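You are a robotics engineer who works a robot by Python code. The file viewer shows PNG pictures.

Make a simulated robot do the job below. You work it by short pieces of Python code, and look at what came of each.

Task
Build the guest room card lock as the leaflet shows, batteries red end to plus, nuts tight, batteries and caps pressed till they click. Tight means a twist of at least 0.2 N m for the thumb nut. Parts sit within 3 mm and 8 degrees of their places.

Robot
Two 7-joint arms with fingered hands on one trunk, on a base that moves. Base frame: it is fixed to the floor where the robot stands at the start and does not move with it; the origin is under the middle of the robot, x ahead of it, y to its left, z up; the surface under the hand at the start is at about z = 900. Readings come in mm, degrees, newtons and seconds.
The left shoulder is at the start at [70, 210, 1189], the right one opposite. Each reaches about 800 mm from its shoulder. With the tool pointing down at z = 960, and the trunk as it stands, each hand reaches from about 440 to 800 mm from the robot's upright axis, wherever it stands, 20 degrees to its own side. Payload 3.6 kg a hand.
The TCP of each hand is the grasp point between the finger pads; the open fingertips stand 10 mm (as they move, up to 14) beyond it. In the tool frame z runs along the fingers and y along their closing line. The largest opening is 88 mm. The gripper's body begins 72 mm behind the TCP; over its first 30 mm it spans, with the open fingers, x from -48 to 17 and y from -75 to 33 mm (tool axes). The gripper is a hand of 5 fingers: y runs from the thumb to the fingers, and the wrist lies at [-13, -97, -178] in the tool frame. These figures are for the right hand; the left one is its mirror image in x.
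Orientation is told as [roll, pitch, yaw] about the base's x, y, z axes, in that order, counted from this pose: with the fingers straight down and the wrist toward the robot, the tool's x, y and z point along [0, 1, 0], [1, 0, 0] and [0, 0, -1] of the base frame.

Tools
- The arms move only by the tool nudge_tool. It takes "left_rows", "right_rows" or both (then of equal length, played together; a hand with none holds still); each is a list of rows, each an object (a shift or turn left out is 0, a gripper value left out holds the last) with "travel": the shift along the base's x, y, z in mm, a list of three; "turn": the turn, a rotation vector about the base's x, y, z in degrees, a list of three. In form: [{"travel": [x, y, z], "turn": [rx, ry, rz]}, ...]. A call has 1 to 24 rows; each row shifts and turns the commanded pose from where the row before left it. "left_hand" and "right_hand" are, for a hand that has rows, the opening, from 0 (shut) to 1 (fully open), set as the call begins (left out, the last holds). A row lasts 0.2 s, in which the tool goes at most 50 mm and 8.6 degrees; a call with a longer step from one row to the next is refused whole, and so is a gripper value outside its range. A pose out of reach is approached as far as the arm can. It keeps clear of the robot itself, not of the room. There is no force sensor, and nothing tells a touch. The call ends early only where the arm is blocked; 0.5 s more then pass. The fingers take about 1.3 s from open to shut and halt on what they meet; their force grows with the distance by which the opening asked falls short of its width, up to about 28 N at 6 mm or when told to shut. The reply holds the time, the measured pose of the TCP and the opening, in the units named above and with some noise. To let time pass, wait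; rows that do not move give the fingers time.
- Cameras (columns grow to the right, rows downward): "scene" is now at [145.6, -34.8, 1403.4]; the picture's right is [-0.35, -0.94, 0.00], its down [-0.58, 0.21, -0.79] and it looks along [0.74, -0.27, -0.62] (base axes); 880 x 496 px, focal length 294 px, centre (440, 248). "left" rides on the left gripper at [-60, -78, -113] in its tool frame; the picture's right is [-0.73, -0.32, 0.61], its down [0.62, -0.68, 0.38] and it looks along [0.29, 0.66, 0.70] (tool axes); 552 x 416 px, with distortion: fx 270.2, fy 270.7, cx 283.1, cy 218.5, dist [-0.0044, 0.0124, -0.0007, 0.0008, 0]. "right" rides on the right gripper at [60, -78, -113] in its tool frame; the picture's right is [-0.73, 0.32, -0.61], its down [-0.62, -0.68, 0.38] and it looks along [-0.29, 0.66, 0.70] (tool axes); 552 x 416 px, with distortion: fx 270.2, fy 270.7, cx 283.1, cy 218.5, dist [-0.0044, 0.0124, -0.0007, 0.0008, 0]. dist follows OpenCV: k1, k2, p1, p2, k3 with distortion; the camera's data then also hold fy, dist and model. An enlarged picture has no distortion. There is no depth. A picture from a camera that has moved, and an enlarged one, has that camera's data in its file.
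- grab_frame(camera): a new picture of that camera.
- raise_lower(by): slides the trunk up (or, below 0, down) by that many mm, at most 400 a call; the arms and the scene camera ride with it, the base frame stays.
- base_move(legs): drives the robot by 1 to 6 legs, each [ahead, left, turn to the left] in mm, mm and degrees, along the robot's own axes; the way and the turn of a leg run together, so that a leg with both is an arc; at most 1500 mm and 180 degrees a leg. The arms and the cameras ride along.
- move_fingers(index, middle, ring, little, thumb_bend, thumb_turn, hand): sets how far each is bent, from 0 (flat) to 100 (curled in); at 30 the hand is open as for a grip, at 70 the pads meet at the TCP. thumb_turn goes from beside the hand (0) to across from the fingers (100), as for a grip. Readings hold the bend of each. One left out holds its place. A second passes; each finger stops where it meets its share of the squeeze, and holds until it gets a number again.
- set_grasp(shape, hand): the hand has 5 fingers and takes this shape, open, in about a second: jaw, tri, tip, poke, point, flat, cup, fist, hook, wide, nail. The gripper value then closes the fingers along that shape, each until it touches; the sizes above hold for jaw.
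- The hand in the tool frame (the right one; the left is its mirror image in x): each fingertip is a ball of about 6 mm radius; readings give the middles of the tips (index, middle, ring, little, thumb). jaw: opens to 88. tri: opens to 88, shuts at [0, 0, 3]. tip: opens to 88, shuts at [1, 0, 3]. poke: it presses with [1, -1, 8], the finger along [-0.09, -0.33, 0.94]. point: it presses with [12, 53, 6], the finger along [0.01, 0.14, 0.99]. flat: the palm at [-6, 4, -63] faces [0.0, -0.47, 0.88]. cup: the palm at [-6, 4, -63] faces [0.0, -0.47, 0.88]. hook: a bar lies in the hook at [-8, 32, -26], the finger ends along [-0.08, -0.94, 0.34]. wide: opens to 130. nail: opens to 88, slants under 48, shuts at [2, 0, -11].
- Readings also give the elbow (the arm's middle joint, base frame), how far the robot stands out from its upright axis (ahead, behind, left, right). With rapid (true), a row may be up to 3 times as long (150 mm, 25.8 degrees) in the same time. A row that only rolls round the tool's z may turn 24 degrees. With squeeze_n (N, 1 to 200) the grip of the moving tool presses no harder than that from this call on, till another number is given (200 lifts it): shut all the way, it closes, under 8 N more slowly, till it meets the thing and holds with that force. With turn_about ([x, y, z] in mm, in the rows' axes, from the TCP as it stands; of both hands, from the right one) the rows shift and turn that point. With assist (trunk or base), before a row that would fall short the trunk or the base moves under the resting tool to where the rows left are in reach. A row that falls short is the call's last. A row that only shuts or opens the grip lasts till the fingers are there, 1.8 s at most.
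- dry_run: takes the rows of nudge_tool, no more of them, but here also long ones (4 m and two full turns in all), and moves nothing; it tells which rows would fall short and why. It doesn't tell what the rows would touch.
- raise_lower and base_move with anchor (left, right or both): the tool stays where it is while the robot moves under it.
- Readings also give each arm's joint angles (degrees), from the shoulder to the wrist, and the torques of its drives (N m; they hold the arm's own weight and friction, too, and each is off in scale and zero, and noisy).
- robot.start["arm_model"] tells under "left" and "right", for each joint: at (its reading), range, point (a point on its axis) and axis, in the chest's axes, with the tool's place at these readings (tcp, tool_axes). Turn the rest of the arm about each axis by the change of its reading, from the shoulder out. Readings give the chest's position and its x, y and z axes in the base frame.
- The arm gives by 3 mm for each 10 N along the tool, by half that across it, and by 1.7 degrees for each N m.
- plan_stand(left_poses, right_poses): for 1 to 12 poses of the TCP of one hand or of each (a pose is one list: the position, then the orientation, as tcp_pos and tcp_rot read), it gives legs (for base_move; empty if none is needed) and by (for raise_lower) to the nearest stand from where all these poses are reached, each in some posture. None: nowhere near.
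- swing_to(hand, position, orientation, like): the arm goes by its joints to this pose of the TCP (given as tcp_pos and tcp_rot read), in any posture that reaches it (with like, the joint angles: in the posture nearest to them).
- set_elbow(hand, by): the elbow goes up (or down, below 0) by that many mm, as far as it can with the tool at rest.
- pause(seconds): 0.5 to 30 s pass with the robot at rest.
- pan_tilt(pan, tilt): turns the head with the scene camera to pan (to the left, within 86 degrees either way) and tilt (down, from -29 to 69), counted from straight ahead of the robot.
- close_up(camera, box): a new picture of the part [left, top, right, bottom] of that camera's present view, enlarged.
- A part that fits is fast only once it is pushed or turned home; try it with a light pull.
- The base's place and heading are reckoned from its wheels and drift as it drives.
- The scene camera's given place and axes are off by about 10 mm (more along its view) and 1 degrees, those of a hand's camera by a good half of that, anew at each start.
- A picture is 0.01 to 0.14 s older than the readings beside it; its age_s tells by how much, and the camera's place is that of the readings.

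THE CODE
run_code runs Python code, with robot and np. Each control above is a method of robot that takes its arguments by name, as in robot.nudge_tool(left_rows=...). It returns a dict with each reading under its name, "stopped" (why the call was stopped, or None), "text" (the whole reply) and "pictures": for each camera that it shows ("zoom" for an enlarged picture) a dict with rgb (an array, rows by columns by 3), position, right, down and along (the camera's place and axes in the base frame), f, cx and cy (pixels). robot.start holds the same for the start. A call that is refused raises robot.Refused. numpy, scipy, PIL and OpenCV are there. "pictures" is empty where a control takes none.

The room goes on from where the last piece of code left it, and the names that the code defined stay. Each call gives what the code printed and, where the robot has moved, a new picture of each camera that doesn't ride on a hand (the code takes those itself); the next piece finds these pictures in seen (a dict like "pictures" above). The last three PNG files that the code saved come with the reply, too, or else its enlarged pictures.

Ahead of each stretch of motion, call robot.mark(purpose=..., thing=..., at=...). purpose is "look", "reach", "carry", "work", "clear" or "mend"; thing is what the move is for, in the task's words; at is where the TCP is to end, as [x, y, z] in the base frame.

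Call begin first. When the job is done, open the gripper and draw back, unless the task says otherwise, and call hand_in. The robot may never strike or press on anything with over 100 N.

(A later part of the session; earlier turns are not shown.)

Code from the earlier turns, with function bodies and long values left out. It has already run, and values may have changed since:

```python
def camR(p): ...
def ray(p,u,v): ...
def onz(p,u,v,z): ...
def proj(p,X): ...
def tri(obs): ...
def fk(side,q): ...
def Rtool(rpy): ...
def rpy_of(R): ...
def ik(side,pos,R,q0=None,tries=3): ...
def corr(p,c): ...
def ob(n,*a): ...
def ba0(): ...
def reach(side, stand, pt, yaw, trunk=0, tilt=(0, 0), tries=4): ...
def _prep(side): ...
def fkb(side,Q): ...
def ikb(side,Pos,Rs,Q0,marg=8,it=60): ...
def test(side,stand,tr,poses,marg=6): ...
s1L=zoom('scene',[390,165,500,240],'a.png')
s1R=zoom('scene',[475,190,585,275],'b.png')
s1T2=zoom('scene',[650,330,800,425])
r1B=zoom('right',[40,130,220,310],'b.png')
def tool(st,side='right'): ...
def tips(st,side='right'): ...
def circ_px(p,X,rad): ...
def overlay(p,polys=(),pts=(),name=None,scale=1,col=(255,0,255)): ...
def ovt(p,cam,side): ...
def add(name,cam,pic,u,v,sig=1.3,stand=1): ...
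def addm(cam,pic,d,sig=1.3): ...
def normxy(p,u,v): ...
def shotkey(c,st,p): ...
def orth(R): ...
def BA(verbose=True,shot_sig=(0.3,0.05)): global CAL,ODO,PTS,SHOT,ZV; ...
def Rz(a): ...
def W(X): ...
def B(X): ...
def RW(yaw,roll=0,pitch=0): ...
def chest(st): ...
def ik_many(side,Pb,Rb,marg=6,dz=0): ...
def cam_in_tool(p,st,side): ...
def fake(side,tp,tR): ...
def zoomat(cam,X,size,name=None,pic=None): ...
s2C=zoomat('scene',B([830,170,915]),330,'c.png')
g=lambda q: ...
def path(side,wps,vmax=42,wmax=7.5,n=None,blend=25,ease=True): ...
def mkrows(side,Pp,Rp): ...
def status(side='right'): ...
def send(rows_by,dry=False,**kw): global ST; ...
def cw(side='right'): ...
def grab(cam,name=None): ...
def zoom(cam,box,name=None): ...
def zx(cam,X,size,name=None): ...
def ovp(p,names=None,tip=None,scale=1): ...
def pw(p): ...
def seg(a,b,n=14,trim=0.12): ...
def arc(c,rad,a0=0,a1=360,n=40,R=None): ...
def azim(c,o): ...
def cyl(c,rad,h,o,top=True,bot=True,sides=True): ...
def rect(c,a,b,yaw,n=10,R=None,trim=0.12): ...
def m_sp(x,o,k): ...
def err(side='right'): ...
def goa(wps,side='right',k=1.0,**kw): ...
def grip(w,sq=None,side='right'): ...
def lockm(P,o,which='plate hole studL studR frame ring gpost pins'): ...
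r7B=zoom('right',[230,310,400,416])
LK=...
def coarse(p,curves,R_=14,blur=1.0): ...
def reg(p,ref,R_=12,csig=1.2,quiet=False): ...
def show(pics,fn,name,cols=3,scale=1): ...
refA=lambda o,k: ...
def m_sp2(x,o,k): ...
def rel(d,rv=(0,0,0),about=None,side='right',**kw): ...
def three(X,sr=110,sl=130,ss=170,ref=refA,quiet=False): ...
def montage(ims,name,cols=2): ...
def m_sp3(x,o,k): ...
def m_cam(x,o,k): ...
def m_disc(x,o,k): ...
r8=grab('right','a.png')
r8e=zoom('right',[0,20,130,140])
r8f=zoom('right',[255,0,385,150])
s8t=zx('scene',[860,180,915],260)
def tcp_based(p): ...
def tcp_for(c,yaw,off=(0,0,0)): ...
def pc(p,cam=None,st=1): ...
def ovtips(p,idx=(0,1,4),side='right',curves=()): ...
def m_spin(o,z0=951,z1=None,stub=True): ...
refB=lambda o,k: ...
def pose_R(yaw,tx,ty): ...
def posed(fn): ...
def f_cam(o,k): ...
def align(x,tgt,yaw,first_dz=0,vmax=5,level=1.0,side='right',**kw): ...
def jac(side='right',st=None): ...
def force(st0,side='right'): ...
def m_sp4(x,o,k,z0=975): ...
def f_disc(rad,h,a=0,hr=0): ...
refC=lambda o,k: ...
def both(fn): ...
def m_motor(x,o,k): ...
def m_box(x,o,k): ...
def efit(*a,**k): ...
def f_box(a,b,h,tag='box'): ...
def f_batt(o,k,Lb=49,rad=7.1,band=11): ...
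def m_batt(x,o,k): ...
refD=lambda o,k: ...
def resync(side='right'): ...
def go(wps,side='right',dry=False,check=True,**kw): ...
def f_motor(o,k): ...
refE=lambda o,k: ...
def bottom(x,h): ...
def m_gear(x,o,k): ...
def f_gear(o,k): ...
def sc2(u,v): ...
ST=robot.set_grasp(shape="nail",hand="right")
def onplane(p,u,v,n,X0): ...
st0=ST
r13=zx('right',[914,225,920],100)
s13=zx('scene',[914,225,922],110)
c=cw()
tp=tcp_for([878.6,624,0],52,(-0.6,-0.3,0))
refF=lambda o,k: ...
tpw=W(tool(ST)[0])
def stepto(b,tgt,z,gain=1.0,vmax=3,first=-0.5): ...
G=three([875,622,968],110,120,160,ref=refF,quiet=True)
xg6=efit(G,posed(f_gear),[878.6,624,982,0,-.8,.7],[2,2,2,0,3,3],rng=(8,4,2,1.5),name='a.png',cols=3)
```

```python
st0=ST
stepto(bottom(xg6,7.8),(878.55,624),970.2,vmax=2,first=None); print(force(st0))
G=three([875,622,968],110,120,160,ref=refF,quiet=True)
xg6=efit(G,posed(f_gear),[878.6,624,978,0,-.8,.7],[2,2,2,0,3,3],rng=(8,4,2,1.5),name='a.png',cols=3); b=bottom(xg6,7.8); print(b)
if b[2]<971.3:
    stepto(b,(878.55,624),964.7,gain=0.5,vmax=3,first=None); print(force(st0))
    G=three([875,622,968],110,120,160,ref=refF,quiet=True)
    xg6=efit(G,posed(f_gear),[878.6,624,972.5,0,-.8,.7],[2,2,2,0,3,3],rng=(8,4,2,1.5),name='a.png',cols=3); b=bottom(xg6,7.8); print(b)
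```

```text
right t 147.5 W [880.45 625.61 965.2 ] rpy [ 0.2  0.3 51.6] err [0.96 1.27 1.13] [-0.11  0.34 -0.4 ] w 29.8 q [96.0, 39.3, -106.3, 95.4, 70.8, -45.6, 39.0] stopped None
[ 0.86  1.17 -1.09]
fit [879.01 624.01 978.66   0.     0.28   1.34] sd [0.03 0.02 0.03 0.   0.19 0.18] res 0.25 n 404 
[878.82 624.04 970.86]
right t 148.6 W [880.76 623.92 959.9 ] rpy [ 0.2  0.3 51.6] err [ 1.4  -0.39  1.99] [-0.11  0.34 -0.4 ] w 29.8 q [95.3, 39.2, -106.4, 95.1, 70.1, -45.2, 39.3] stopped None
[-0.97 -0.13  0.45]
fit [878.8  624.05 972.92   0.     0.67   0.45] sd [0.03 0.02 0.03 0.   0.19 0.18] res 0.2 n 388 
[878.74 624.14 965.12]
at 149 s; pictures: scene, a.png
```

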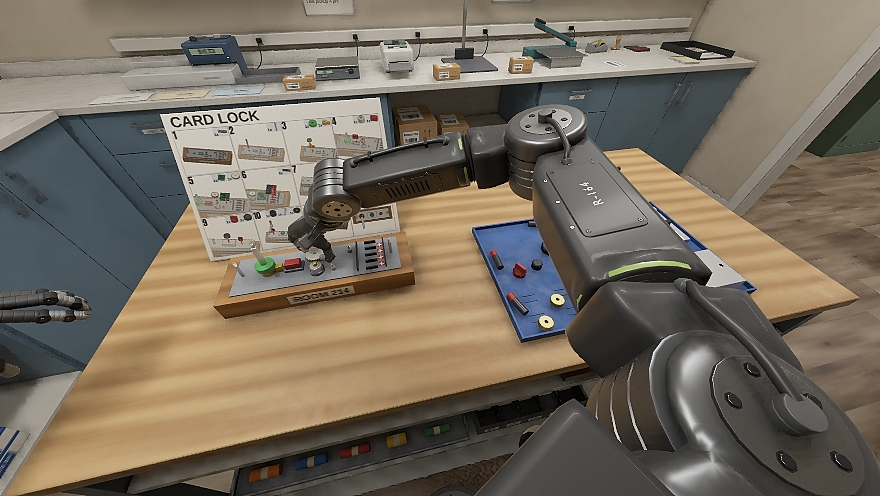

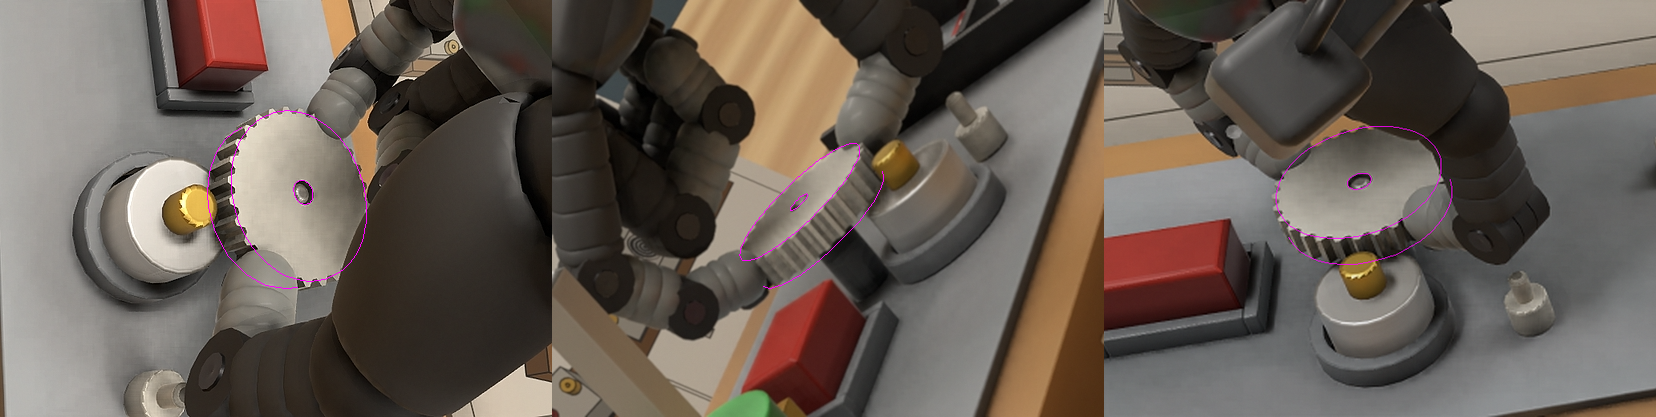

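```python
robot.mark(purpose="clear",thing="the gear",at=B([879,624,995]).tolist())
c=cw(); go([(c[0],c[1],c[2]-0.4)],hand=0.49,hold=2,quiet=True)
go([(c[0],c[1],990)],vmax=15,quiet=True)
robot.mark(purpose="reach",thing="the circuit board",at=B([795,-103.5,927]).tolist())
go([(880,520,1010,45),(865,150,1000,12),(794.5,-104,962,-0.6)],vmax=46)
ST=robot.set_grasp(shape="tip",hand="right"); print(ST['right_fingertips'])
r14=zx('right',[795,-103.5,918],110,'b.png'); s14=zx('scene',[795,-103.5,922],130)
l14=zx('left',[870,620,962],110); s15=zx('scene',[870,620,962],150)
montage([overlay(r14),overlay(s14),overlay(l14),overlay(s15)],'b.png',2)
```

```text
right t 155.7 W [ 792.95 -103.99  963.1 ] rpy [ 0.1  0.1 -1. ] err [-1.55  0.01  1.1 ] [ 0.1  0.1 -0.4] w 43.2 q [111.6, 123.1, -102.3, 76.9, 91.6, -58.7, -23.8] stopped None
[[-0.6, 48.2, 1.8], [-7.3, -2.6, -39.3], [-21.7, -6.2, -46.0], [-30.2, -6.9, -51.3], [0.0, -49.1, 2.2]]
at 158 s; pictures: scene, b.png
```

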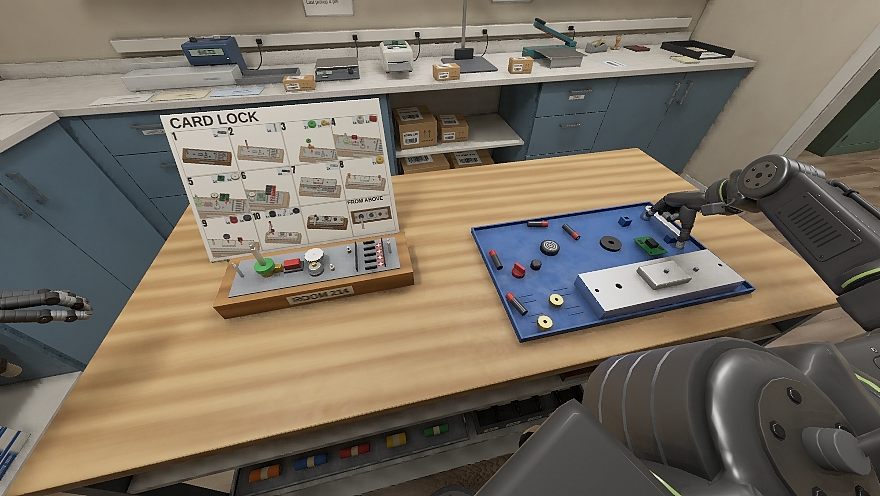

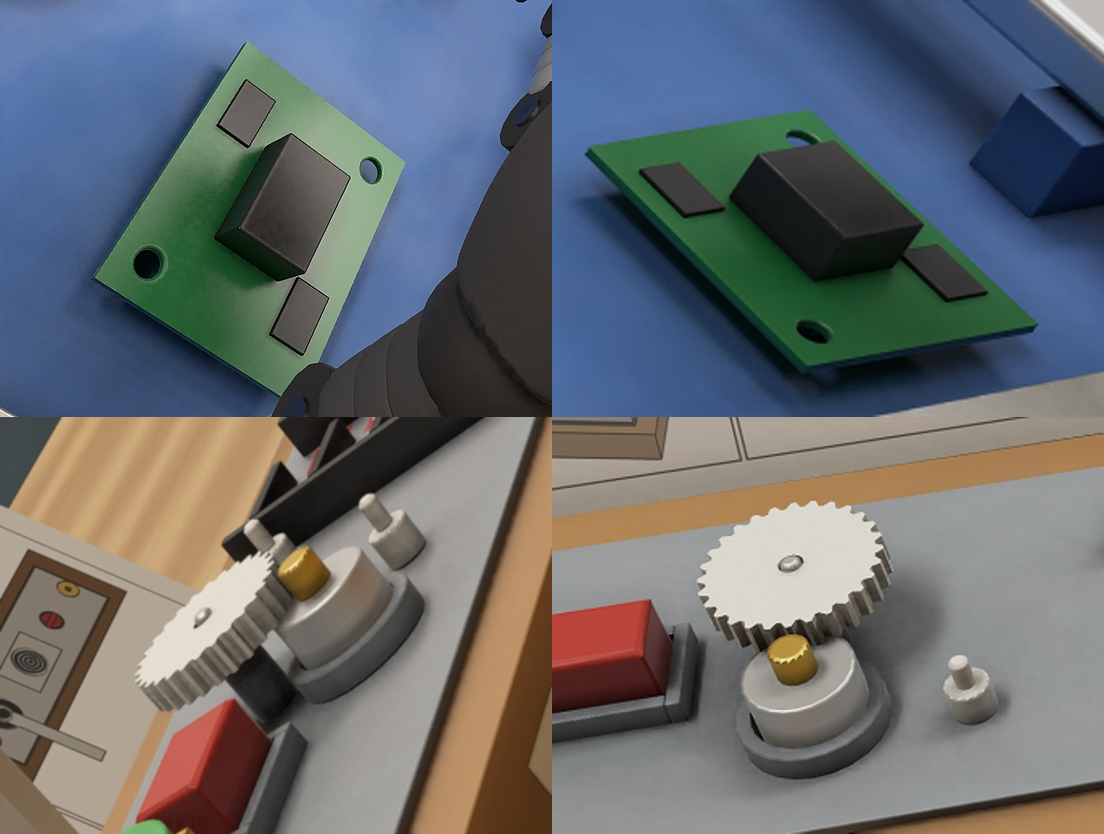

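```python
def f_pcb(a=56,b=46,ca=24,cb=16,ch=10,hr=2.7):
    fb=f_box(ca,cb,ch,'chip')
    def f(o,k):
        return rect([0,0,0],a,b,0,n=16)+[arc([21,-16,0],hr,n=20),arc([-21,16,0],hr,n=20)]+[c_+[0,0,ch] for c_ in fb(o-[0,0,ch],k)]
    return f
xp=efit([r14,s14],lambda x,o,k:posed(f_pcb(*x[6:]))(x[:6],o,k),[795,-103.5,916,-0.7,0,0,56,46,24,16,10,2.7],[2,2,1,2,1,1,1,1,2,2,2,.5],rng=(14,8,4,2,1.5),csig=0.4,name='a.png')
```

```text
fit [ 794.88 -103.08  915.97   -0.72   -0.13    0.01   56.11   45.95   21.69   15.71   10.99    2.85] sd [0.46 0.43 0.39 0.07 0.1  0.09 0.09 0.1  0.05 0.06 0.04 0.03] res 0.24 n 375 [[0.2, 0.1, 0.0], [-0.1, -0.1, -0.0]]
at 158 s; pictures: a.png
```

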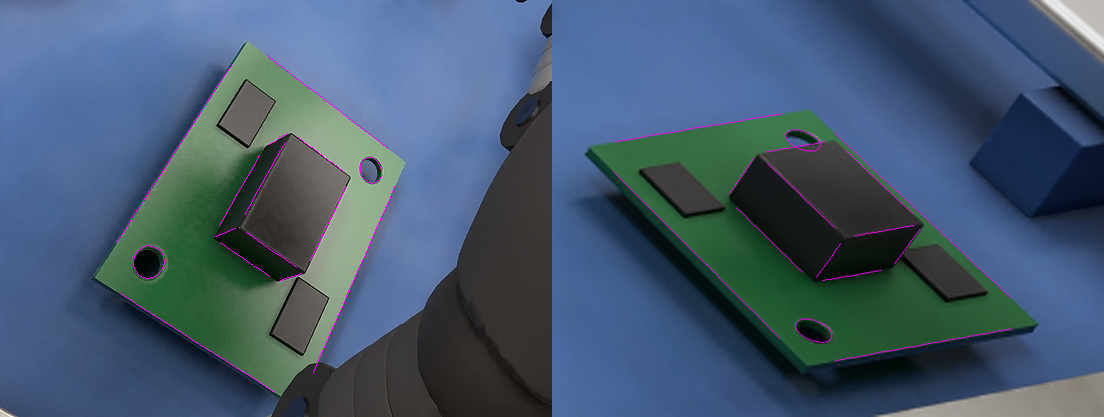

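```python
st0=ST; f_board=f_pcb(56,46,21.8,15.8,11,2.8)
go([(795.3,-103.3,924.6,-0.5)],hand=0.37,vmax=8); print(force(st0),W(tips(ST)[[0,4]]))
r14=zx('right',[795,-103.5,920],100); s14=zx('scene',[795,-103.5,922],110)
xp=efit([r14],posed(f_board),xp[:6],[2,2,0.3,2,0,0],rng=(10,5,2,1.5))
montage([ovtips(r14,(0,4),curves=posed(f_board)(xp,pw(r14)['position'],0)),ovtips(s14,(0,4))],'a.png',2)
```

```text
right t 162.4 W [ 795.18 -103.41  927.4 ] rpy [ 0.3  0.3 -0.8] err [-0.12 -0.11  2.8 ] [ 0.3  0.3 -0.3] w 32.3 q [114.0, 123.0, -109.6, 75.0, 92.9, -53.5, -25.9] stopped None
[-0.39  0.23  1.07] [[ 817.36 -104.1   924.48]
 [ 772.96 -103.68  924.31]]
fit [ 795.17 -103.41  917.91   -0.57   -0.13    0.01] sd [0.09 0.06 0.15 0.09 0.   0.  ] res 0.25 n 169
at 162 s; pictures: scene, a.png
```

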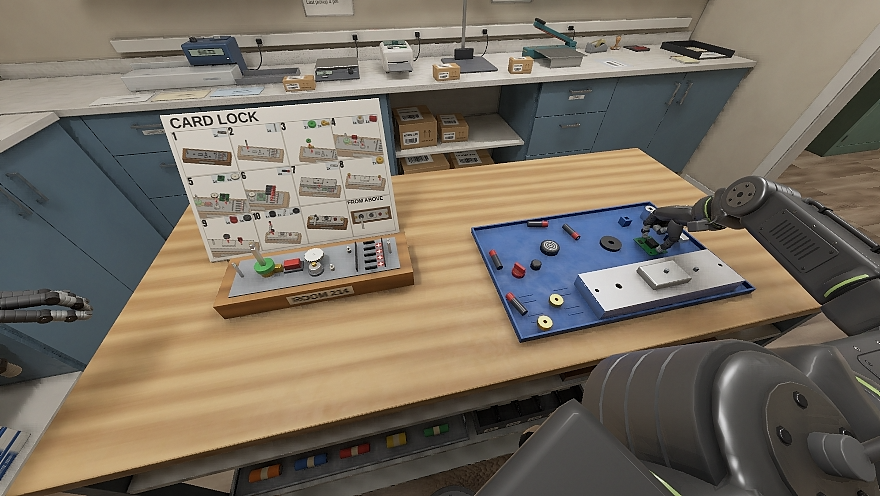

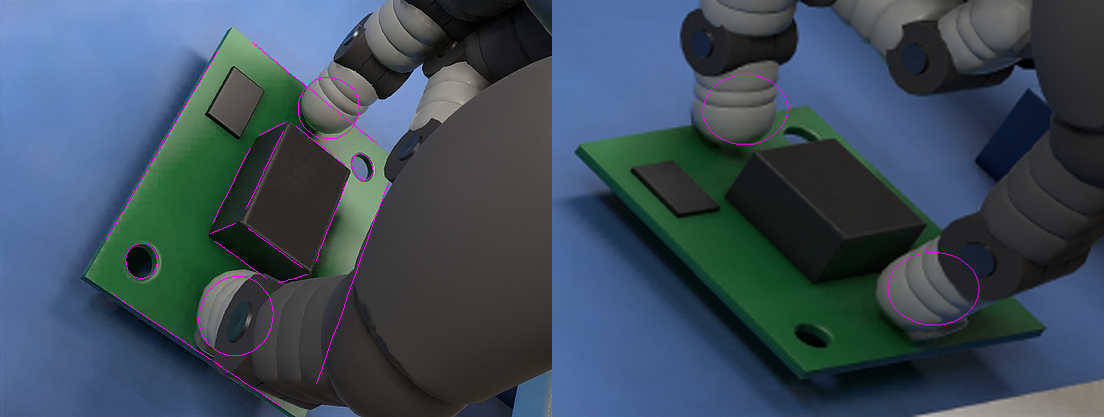

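```python
c=cw(); go([(c[0],c[1],c[2]+0.3)],hand=0,sq=9,hold=5); print(ST['right_fingertips'][0],ST['right_fingertips'][4])
robot.mark(purpose="carry",thing="the circuit board",at=B([873.6,577,967]).tolist())
c=cw(); go([(c[0],c[1],c[2]+12)],vmax=5,quiet=True)
r14=zx('right',[795,-103.5,930],100); s14=zx('scene',[795,-103.5,932],110)
xp=efit([r14,s14],posed(f_board),[795,-103.3,928.5,-.6,0,0],[2,2,2,3,3,3],rng=(14,8,4,2,1.5),csig=0.4,name='a.png'); print(W(tool(ST)[0]))
```

```text
right t 164.2 W [ 794.93 -103.28  927.5 ] rpy [ 0.3  0.3 -0.8] err [-0.37  0.02  2.6 ] [ 0.3  0.3 -0.3] w 18.1 q [114.0, 123.1, -109.5, 75.0, 92.9, -53.6, -25.9] stopped None
[-0.1, 14.7, 3.4] [0.1, -14.1, 2.3]
fit [ 795.96 -103.55  928.2    -0.84   -0.93    0.68] sd [0.43 0.37 0.58 0.07 0.07 0.08] res 0.22 n 312 [[0.1, 0.0, -0.1], [-0.9, -0.0, 0.5]]
[ 795.06 -103.34  938.1 ]
at 165 s; pictures: scene, a.png
```

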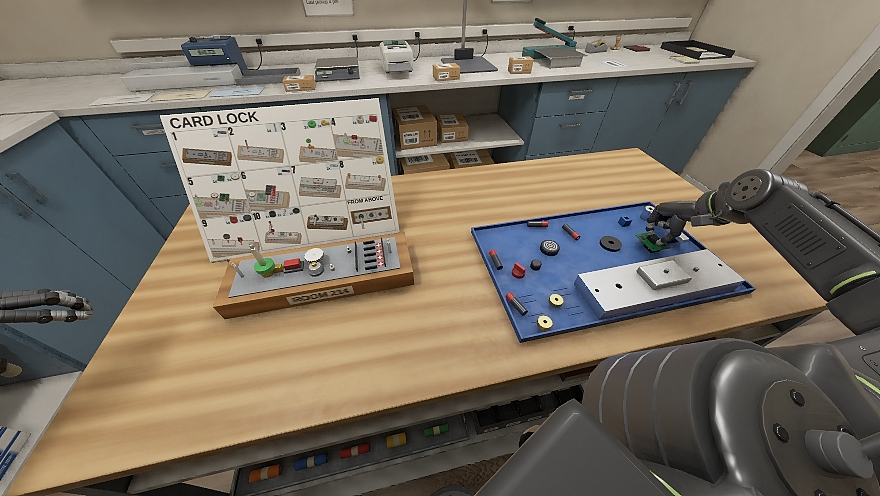

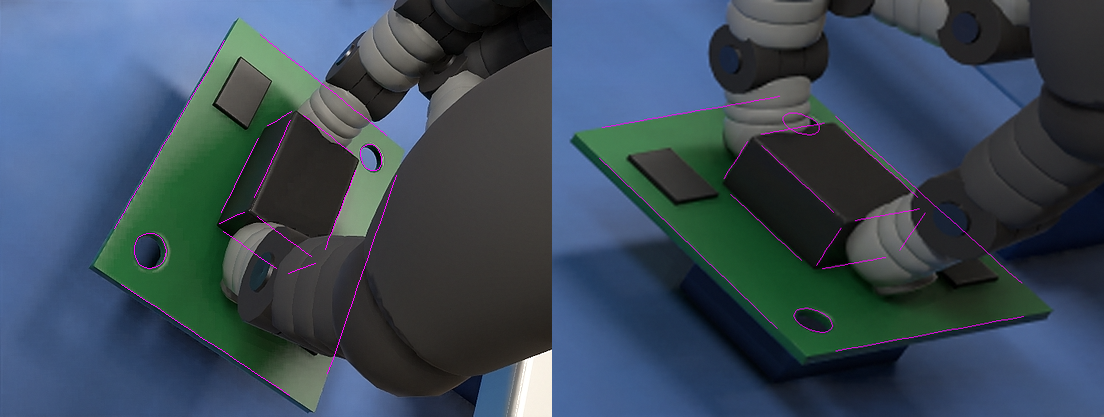

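```python
c=cw()
go([(c[0]+3,c[1]+5,965,-0.5),(870,120,1005,3),(880,430,1018,0),(873,570,1010,0.3),(872.8,576,990,0.3),(872.8,576.5,978,0.3)],vmax=42)
refG=lambda o,k:lockm(LK,o,'plate')+lockm(LK,o,'ring')[1:2]+cyl([873.1,714.9,972.1],17,10,o,top=False)+lockm(LK,o,'studR')+[arc([878.6,624,972.4],2.4)]+cyl([855.8,623.35,964],10.85,9,o,bot=False)
G=three([873.6,577,962],150,150,190,ref=refG)
tpw=W(tool(ST)[0])
xp=efit(G,posed(f_board),[tpw[0]+.9,tpw[1]-.2,tpw[2]-9.5,0,-.9,.7],[2,2,2,2,3,3],rng=(12,6,3,2,1.5),name='a.png',cols=3)
```

```text
right t 170.7 W [872.9  577.04 980.9 ] rpy [0.1 0.1 0.3] err [0.1  0.54 2.9 ] [ 0.1  0.1 -0. ] w 17.7 q [110.0, 32.9, -121.6, 104.7, 62.5, -70.5, 103.7] stopped None
right reg shift [ 0.47 -0.99  0.21] vs cam reading [ 0.47 -0.99  0.21]
left reg shift [-0.    2.37  2.36] vs cam reading [-0.    2.37  2.36]
scene reg shift [-0.65 -0.99  0.36] vs cam reading [-0.65 -0.99  0.36]
fit [873.34 575.75 972.01   0.03  -0.93   1.09] sd [0.04 0.02 0.04 0.09 0.12 0.09] res 0.28 n 452
at 171 s; pictures: scene, a.png
```

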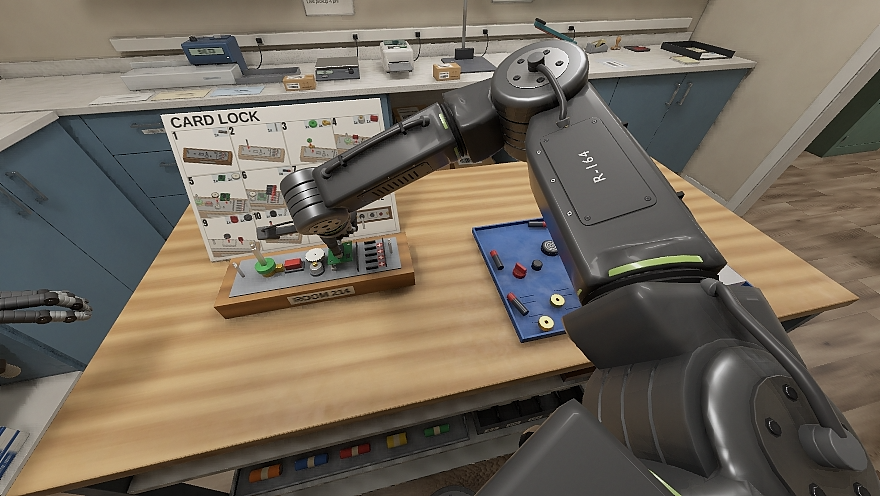

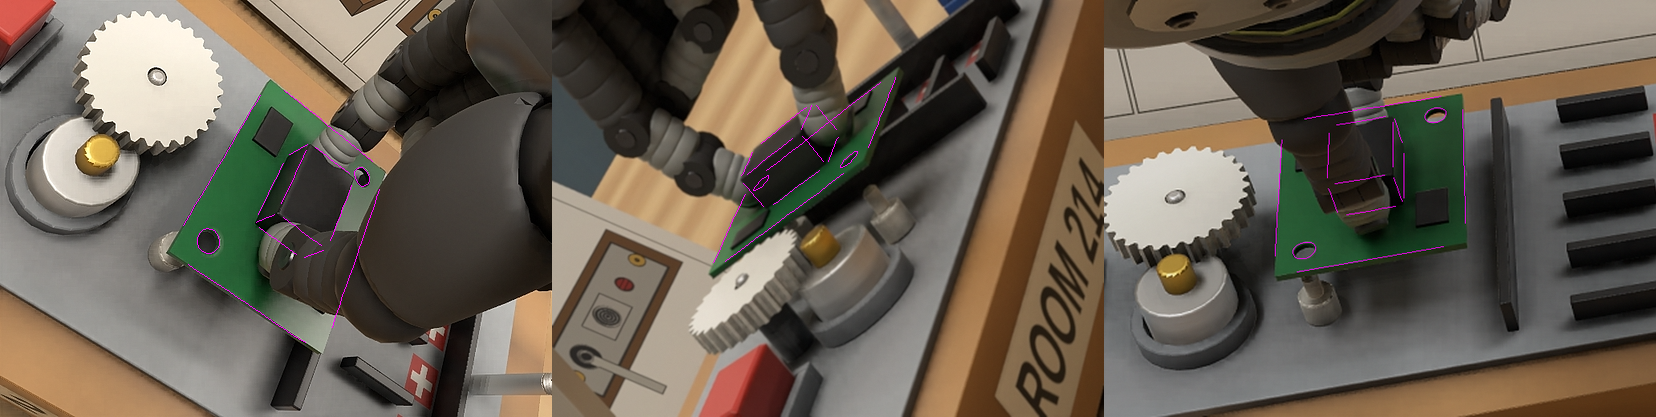

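```python
xe=align(xp,[873.6,577,965.7],0,first_dz=-20,vmax=3,level=0.7)
refG2=lambda o,k:refG(o,k)+(lockm(LK,o,'pin1')[1:4] if o[2]>1090 and o[0]>700 else lockm(LK,o,'pin1')[:4])
G=three([868,585,960],130,130,170,ref=refG2)
xp=efit(G,posed(f_board),xe,[2,2,2,2,3,3],rng=(8,4,2,1.5))
show(G,lambda o,k:posed(f_board)(xp,o,k)[4:6]+lockm(LK,o,'pins'),'a.png')
```

```text
right t 171.7 W [872.9 578.4 974.4] rpy [ 0.8 -0.4  0.2] err [-0.05  0.74  2.7 ] [ 0.15  0.36 -0.05] w 17.2 q [109.1, 32.8, -121.8, 104.9, 60.7, -70.0, 105.2] stopped None
right reg shift [ 0.38 -0.95 -0.26] vs cam reading [ 0.38 -0.95 -0.26]
left reg shift [1.25 0.11 1.26] vs cam reading [1.25 0.11 1.26]
scene reg shift [-0.42 -0.96  0.06] vs cam reading [-0.42 -0.96  0.06]
fit [873.75 577.41 964.64   0.22  -0.31   0.02] sd [0.04 0.02 0.03 0.09 0.11 0.07] res 0.27 n 442
at 172 s; pictures: scene, a.png
```

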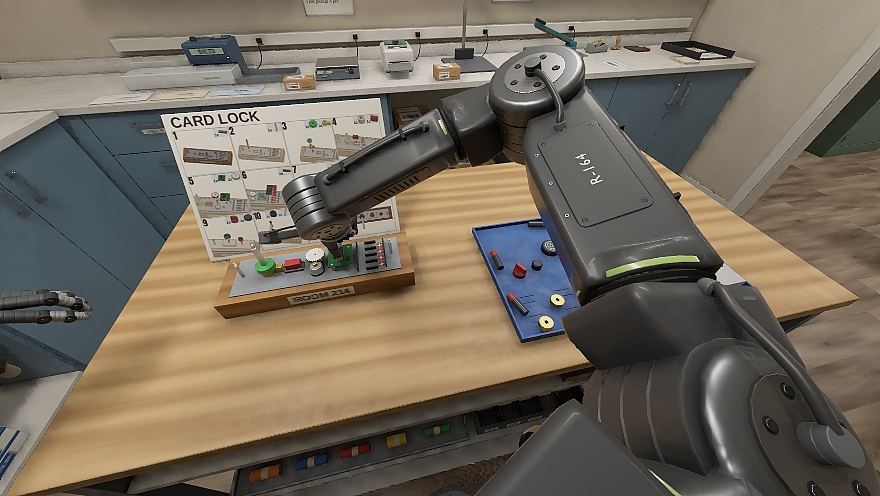

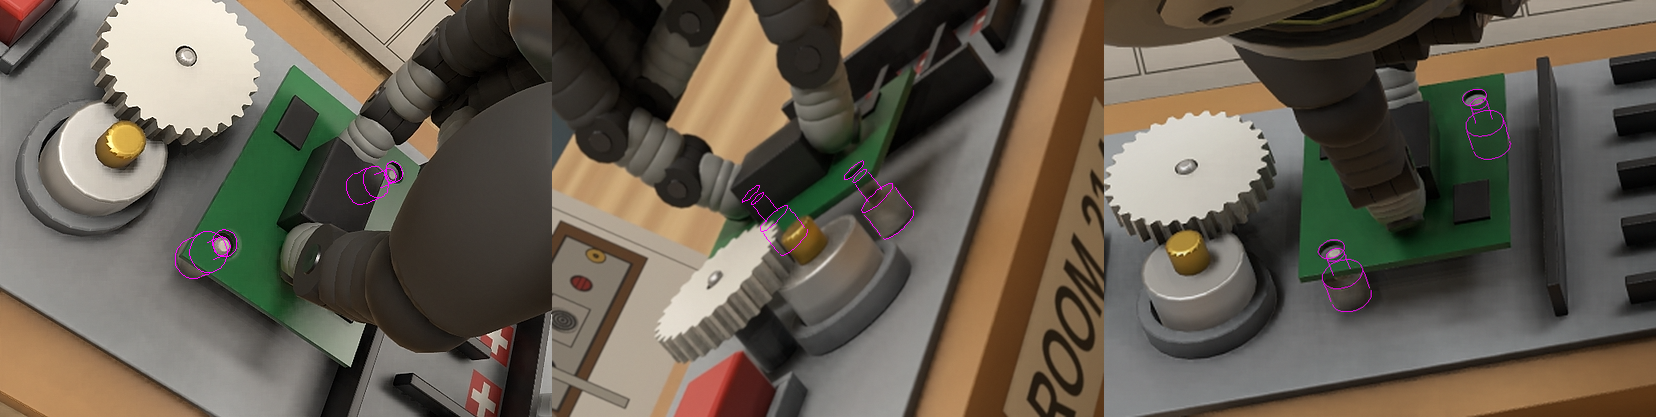

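```python
st0=ST; c=cw()
go([(c[0]-0.1,c[1]-0.35,c[2]-1.5),(c[0]-0.1,c[1]-0.35,c[2]-7.2)],vmax=2.5); print(force(st0))
G=three([868,585,960],130,130,170,ref=refG,quiet=True)
xp=efit(G,posed(f_board),[873.6,577,957.9,0,0,0],[2,2,2,2,3,3],rng=(8,4,2,1.5),name='a.png',cols=3)
```

```text
right t 173.0 W [873.17 577.86 967.2 ] rpy [ 0.9 -0.6  0.1] err [0.33 0.55 2.7 ] [ 0.25  0.16 -0.15] w 17.2 q [108.2, 32.7, -122.0, 104.8, 59.7, -69.8, 105.9] stopped None
[0.1  0.   0.84]
fit [873.49 577.48 958.25   0.23   0.09   0.03] sd [0.04 0.02 0.03 0.09 0.12 0.08] res 0.28 n 432
at 173 s; pictures: scene, a.png
```

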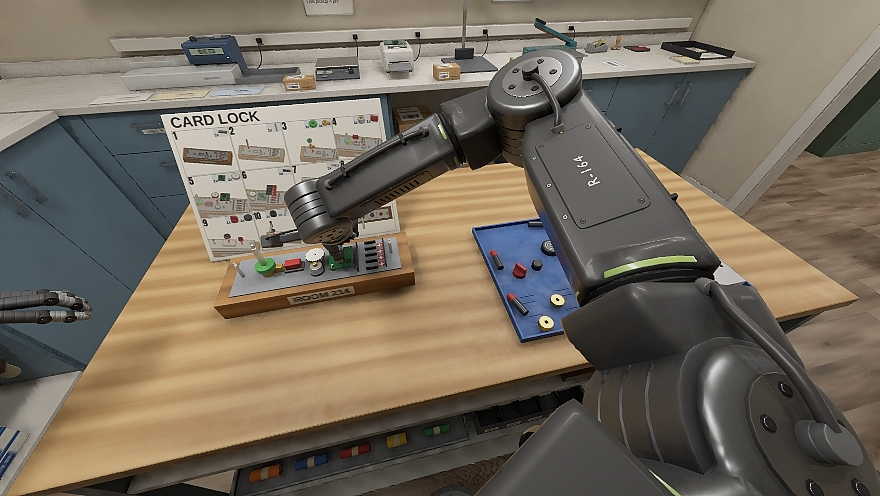

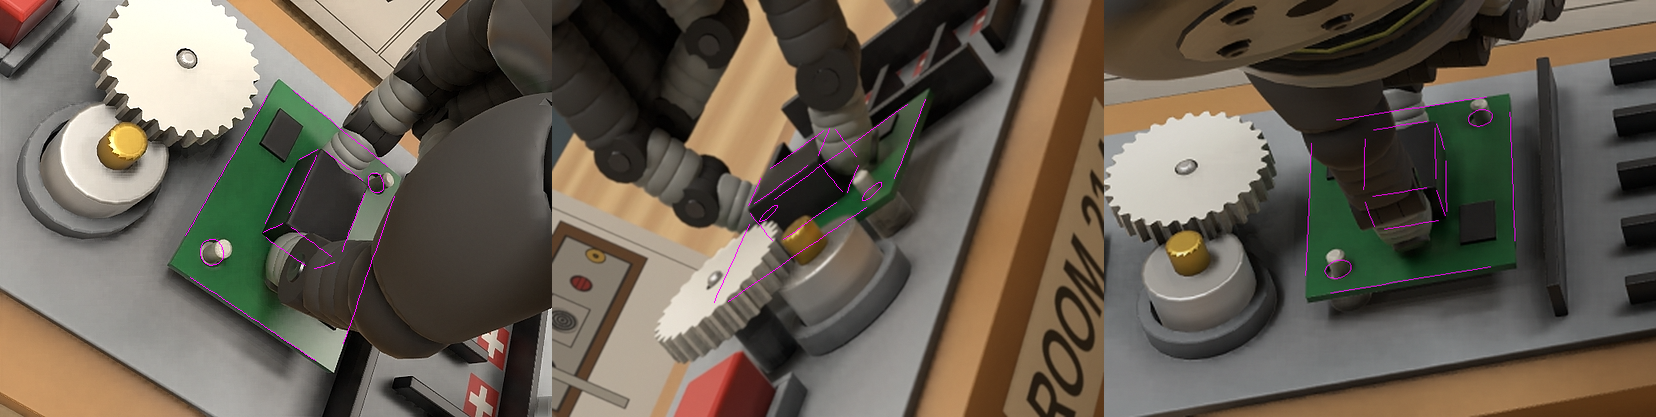

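```python
st0=ST; c=cw()
go([(c[0],c[1],c[2]-1.3)]); print(force(st0))
robot.mark(purpose="clear",thing="the circuit board",at=B([873,577,1005]).tolist())
c=cw(); go([(c[0],c[1],c[2]+1.5)],hand=0.38,hold=2,quiet=True)
BY=dict(wl=545,wr=492,wt=3.5,wz=960,wa=78,rv=519,rl=26,rt=2.5,rz=955,rp=18)
def boxm(c,a,b,h,o,k,tag): return [c_+np.array(c,float) for c_ in f_box(a,b,h,tag)(o-np.array(c,float),k)]
def baym(P,o,k,ribs=range(5),walls=(0,1)):
    out=[]
    for i in walls: out+=boxm([873.6,(P['wl'],P['wr'])[i],P['wz']],P['wa'],P['wt'],P['wz']-948.1,o,k,('w',i))
    for i in ribs: out+=boxm([873.6+(i-2)*P['rp'],P['rv'],P['rz']],P['rt'],P['rl'],P['rz']-948.1,o,k,('r',i))
    return out
for q_ in (s1R,s1L): q_['_cam']='scene'
qa,qb=pw(r1B),pw(s1R)
for nm,a,b in (('wallL near top',(108,96),(360,239)),('wallL far top',(311,57),(414,93)),('wallR near top',(187,229),(526,291)),('rib0 left top',(132,140),(410,257)),('rib0 right top',(166,193),(484,276)),('rib4 left top',(321,95),(457,114))):
    print(nm,tri([(qa,*a),(qb,*b)]))
```

```text
right t 173.4 W [873.04 577.92 967.1 ] rpy [ 0.9 -0.6  0.1] err [0.2  0.61 3.9 ] [ 0.25  0.16 -0.15] w 17.2 q [108.1, 32.7, -121.9, 104.8, 59.6, -69.8, 105.9] stopped None
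[ 0.55 -0.54  3.29]
wallL near top (array([836.64, 548.27, 956.82]), [0.14, 0.14])
wallL far top (array([911.92, 547.56, 958.09]), [0.06, 0.06])
wallR near top (array([837.23, 493.17, 954.39]), [0.61, 0.61])
rib0 left top (array([836.68, 531.03, 954.92]), [0.54, 0.54])
rib0 right top (array([836.7 , 507.35, 956.41]), [0.23, 0.23])
rib4 left top (array([908.27, 530.7 , 956.2 ]), [0.86, 0.86])
at 175 s; pictures: scene
```

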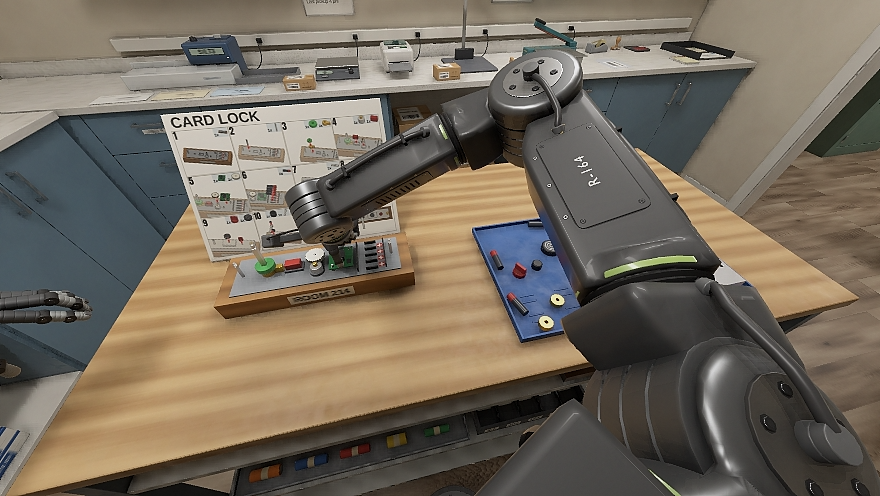

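```python
BY=dict(wl=546.3,wr=491.7,wt=3,wz=957.8,wa=76,rv=519,rl=24,rt=2.3,rz=955.5,rp=18)
keys=list(BY)
pics=[reg(p_,lambda o,k:lockm(LK,o),quiet=True) for p_ in (r1B,r7B,s1R,r8f)]
xk=efit(pics,lambda x,o,k:baym(dict(zip(keys,x)),o,k),[BY[k] for k in keys],[1]*len(keys),rng=(4,3,2,1.5),name='a.png',cols=2)
BY=dict(zip(keys,xk)); print({k:round(float(v),2) for k,v in BY.items()})
```

```text
fit [546.33 491.87   2.76 959.14  75.48 519.08  23.77   2.6  955.41  18.28] sd [0.04 0.04 0.06 0.05 0.07 0.02 0.04 0.04 0.03 0.02] res 0.25 n 1881 
{'wl': 546.33, 'wr': 491.87, 'wt': 2.76, 'wz': 959.14, 'wa': 75.48, 'rv': 519.08, 'rl': 23.77, 'rt': 2.6, 'rz': 955.41, 'rp': 18.28}
at 175 s; pictures: a.png
```

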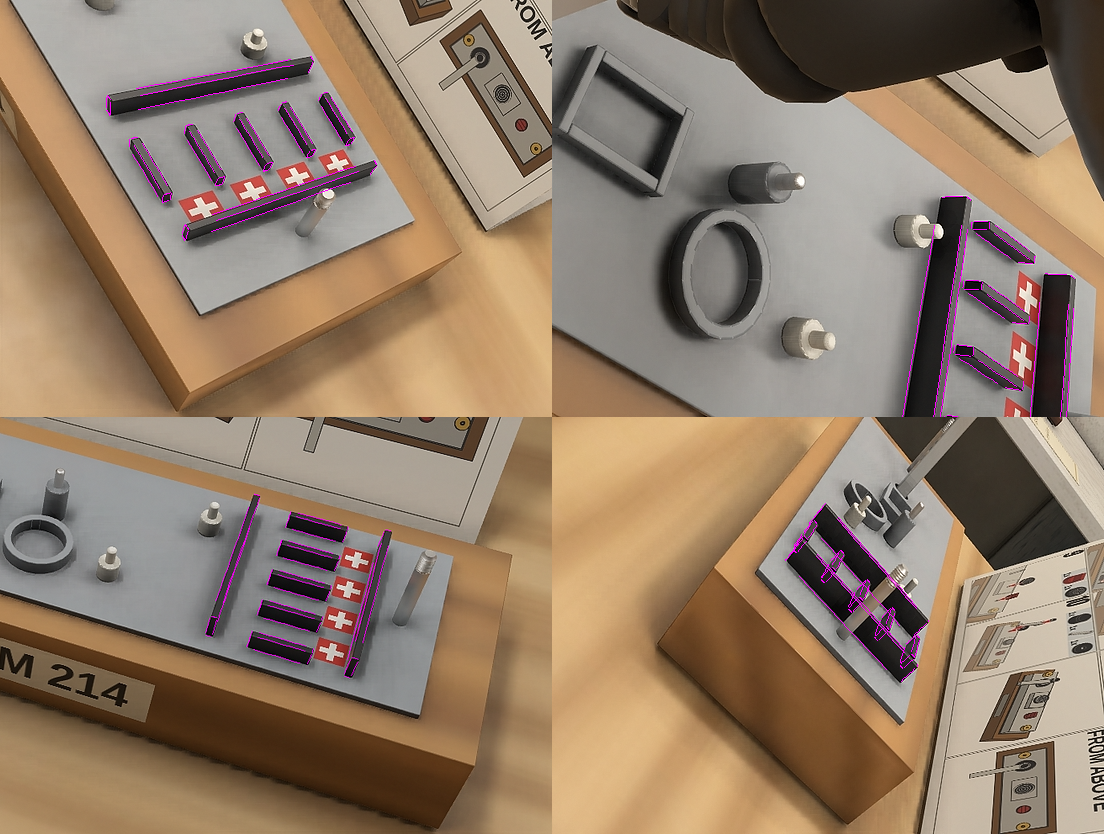

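```python
r8e['_cam']='right'
q=pw(s1T2); montage([overlay(s1T2),overlay(r8e)],'b.png')
def m_bat2(x,o,k): return posed(lambda o,k:f_batt(o,k,49,7.2,13))(np.r_[x[:4],0,0],o,k)
def ends(q,a,b):
    A_,B_=onz(q,*a,913.5),onz(q,*b,913.5); return list((A_+B_)/2)+[np.degrees(np.arctan2(*(B_-A_)[1::-1]))]
q8=pw(r8); b1=ends(q8,(2,40),(100,88)); print(b1)
b1=efit([r8e,s1T2],m_bat2,b1,[4,4,0,4],rng=(25,14,7,3,2),csig=0.4,name='a.png')
b3=efit([s2C,s8t],m_bat2,[923.2,112.5,913.5,-103.7],[2,2,0,3],rng=(8,4,2),csig=0.4)
b4=efit([s2C],m_bat2,[879,47.3,913.5,-168],[2,2,0,3],rng=(8,4,2))
q=pw(s2C)
print('left wall top inner',[onz(q,*uv,918.4).round(1) for uv in [(81,92),(170,300),(255,495)]])
print('far wall top inner',[onz(q,*uv,918.4).round(1) for uv in [(85,96),(400,48),(700,8)]])
ovs=overlay(q,[proj(q,seg([640,272.5,918.4],[941,272.5,918.4],30,0)),proj(q,seg([941,272.5,918.4],[941,-100,918.4],30,0))],name='c.png')
```

```text
[np.float64(714.1079044122562), np.float64(261.1717300518642), np.float64(913.5), np.float64(19.297622944654243)]
fit [715.69 259.72 913.5   15.81] sd [0.9  0.85 0.   0.22] res 0.48 n 148 [[3.9, -4.0, 4.9], [-0.0, 0.0, -1.2]]
fit [ 924.41  112.63  913.5  -104.2 ] sd [0.51 0.56 0.   0.33] res 0.25 n 159 [[0.1, 0.1, 0.1], [-0.2, -0.7, 0.0]]
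fit [ 879.57   46.8   913.5  -170.54] sd [0.12 0.09 0.   0.35] res 0.2 n 80 
left wall top inner [array([941.2, 273.7, 918.4]), array([824.3, 277.3, 918.4]), array([736.5, 279.4, 918.4])]
far wall top inner [array([938.5, 272.8, 918.4]), array([937.9, 134.2, 918.4]), array([933.7,  -3.8, 918.4])]
at 175 s; pictures: b.png, a.png, c.png
```

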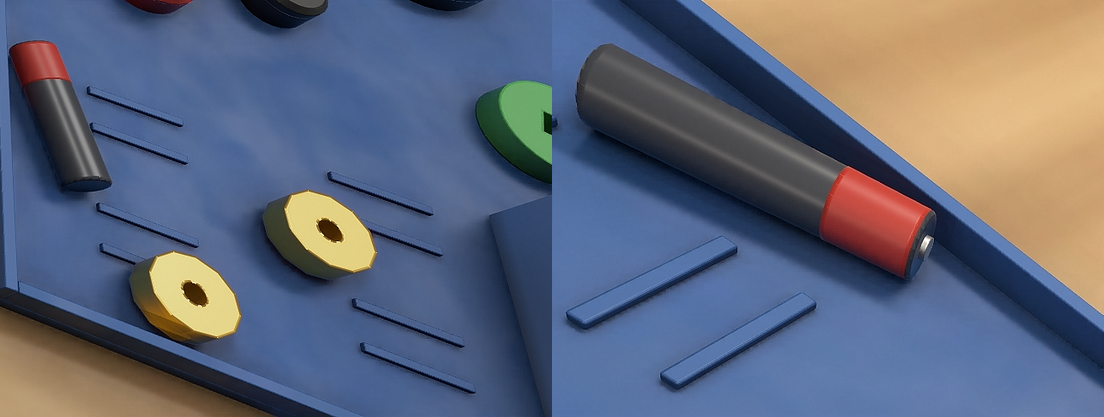

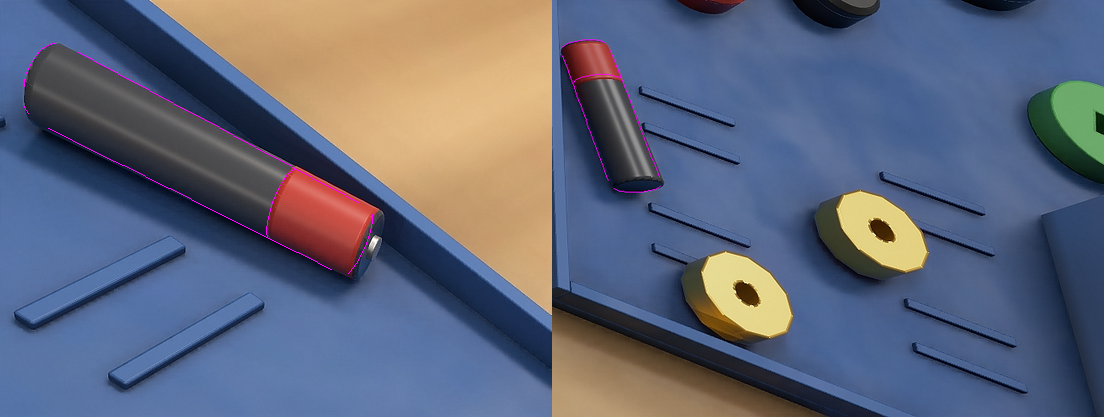

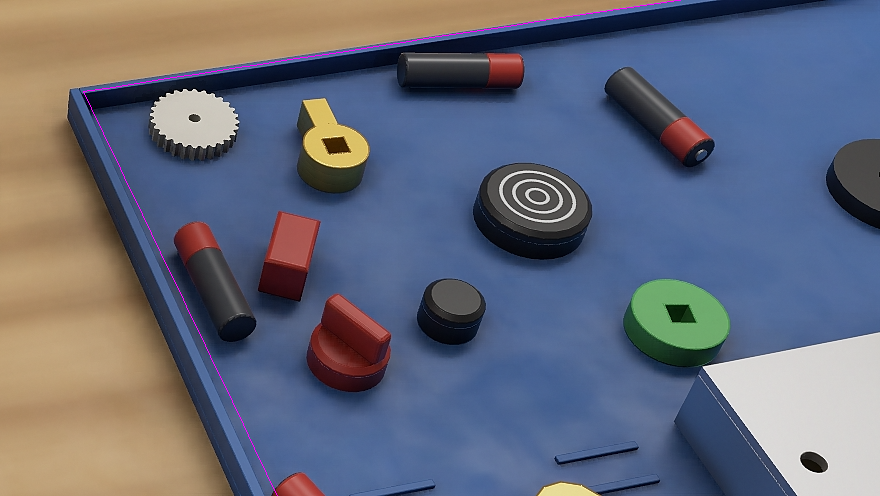

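```python
c=cw(); go([(c[0],c[1],1005)],vmax=20,quiet=True)
robot.mark(purpose="reach",thing="the first battery",at=B([879.5,47,917]).tolist())
cands=[[(885,450,1012,0),(905,200,1000,-12),(895,80,975,-50),(879,47,948,-79.5)],
       [(885,450,1012,0),(900,200,1000,-5),(895,60,980,-25),(879,47,948,-79.5)],
       [(885,450,1012,0),(890,150,1000,0),(885,50,980,-10),(879,47,948,-79.5)]]
for wp in cands:
    if go(wp,dry=True,vmax=45): break
go(wp,vmax=45)
ST=robot.set_grasp(shape="tri",hand="right")
r15=zx('right',[879.5,47,913],90); s15=zx('scene',[879.5,47,918],130)
b4=efit([r15],m_bat2,b4,[2,2,0,3],rng=(14,8,4,2),name='b.png')
G=[reg(zx('left',[873.6,577,960],130),refG,quiet=True),reg(zx('scene',[873.6,577,960],170),refG,quiet=True)]
xp=efit(G,posed(f_board),[873.6,577,958,0,0,0],[2,2,2,2,3,3],rng=(8,4,2,1.5),name='a.png')
```

```text
19 rows: every row is in reach
right t 181.2 W [877.65  47.83 949.5 ] rpy [  0.1   0.4 -79.6] err [-1.36  0.83  1.49] [ 0.41 -0.03 -0.1 ] w 30.6 q [2.8, 101.1, -24.9, 95.3, 63.9, -79.8, 114.9] stopped None
fit [ 877.84   48.08  913.5  -170.08] sd [0.04 0.03 0.   0.13] res 0.21 n 76 
fit [873.13 576.62 958.48  -0.03  -0.36   0.01] sd [0.05 0.03 0.04 0.1  0.11 0.08] res 0.26 n 321
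at 182 s; pictures: scene, b.png, a.png
```

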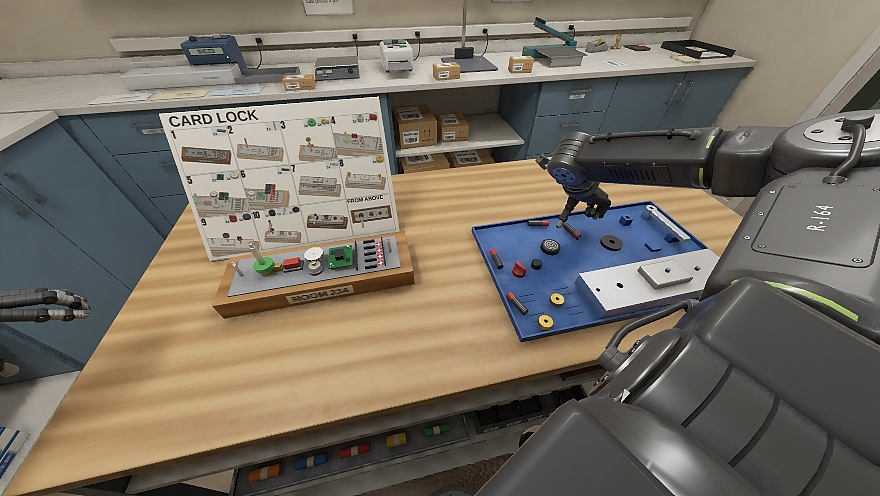

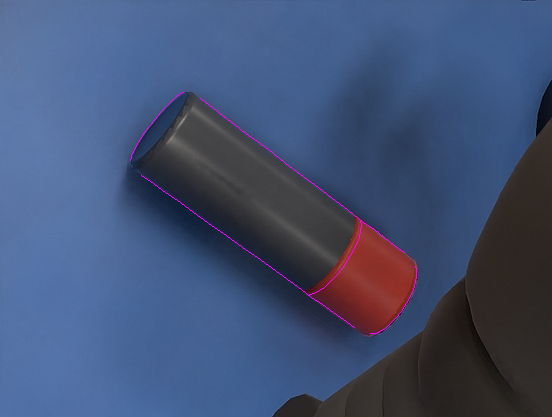

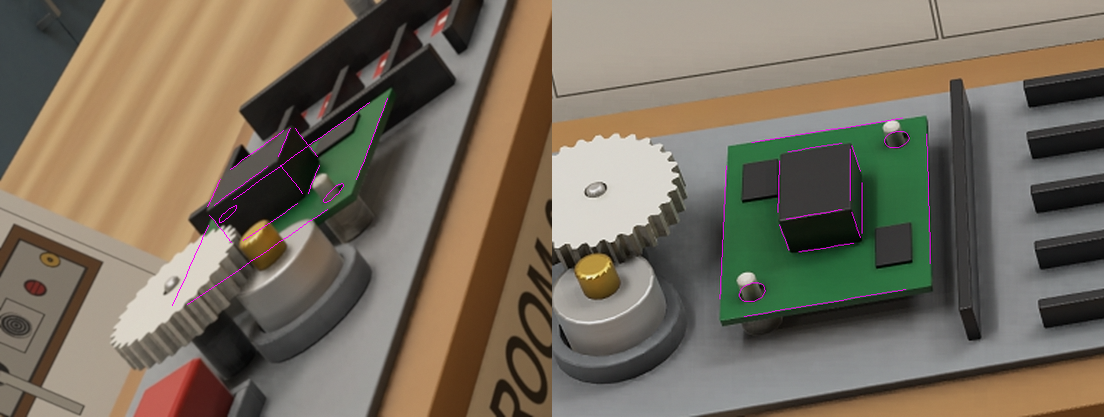

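```python
st0=ST; c=cw()
go([(c[0]-0.4,c[1]+0.5,915.6,-80.1)],hand=0.29,vmax=7); print(force(st0),W(tips(ST)[[0,1,4]]))
go([tuple(cw())],hand=0,sq=10); print(ST['right_fingertips'])
robot.mark(purpose="carry",thing="the first battery",at=B([901,519,964]).tolist())
c=cw(); go([(c[0],c[1],c[2]+14)],vmax=6,quiet=True); print(ST['right_gripper_width'],W(tool(ST)[0]))
f_bat=lambda o,k:f_batt(o,k,49,7.2,13)
r15=zx('right',[878,48,927],90); s15=zx('scene',[878,48,930],130)
xb=efit([r15,s15],posed(f_bat),[877.8,48,927.5,-170,0,0],[2,2,2,3,3,3],rng=(14,8,4,2),name='a.png',csig=0.4)
```

```text
right t 184.4 W [878.79  48.18 918.1 ] rpy [  0.2   0.4 -80.5] err [0.19 0.69 2.5 ] [ 0.43 -0.13 -0.4 ] w 25.0 q [-16.4, 102.2, -13.8, 93.2, 64.6, -73.9, 120.2] stopped None
[-0.17  0.93  1.78] [[888.97  30.44 914.79]
 [874.89  29.2  915.05]
 [875.83  66.56 916.03]]
right t 185.7 W [879.02  48.46 918.3 ] rpy [  0.2   0.4 -80.4] err [0.42 0.97 2.7 ] [ 0.43 -0.13 -0.3 ] w 10.3 q [-16.4, 102.2, -13.7, 93.2, 64.6, -73.9, 120.2] stopped None
[[7.8, 11.0, 3.1], [-8.0, 11.3, 2.9], [-21.1, -6.6, -49.5], [-30.2, -7.3, -54.1], [-0.7, -11.3, 1.7]]
9.2 [878.87  48.94 930.  ]
fit [ 878.18   49.61  927.4  -171.17   -0.08    0.57] sd [0.36 0.42 0.57 0.24 2.98 0.55] res 0.29 n 122 [[-0.0, 0.1, -0.1], [0.0, -0.1, 0.6]]
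at 187 s; pictures: scene, a.png
```

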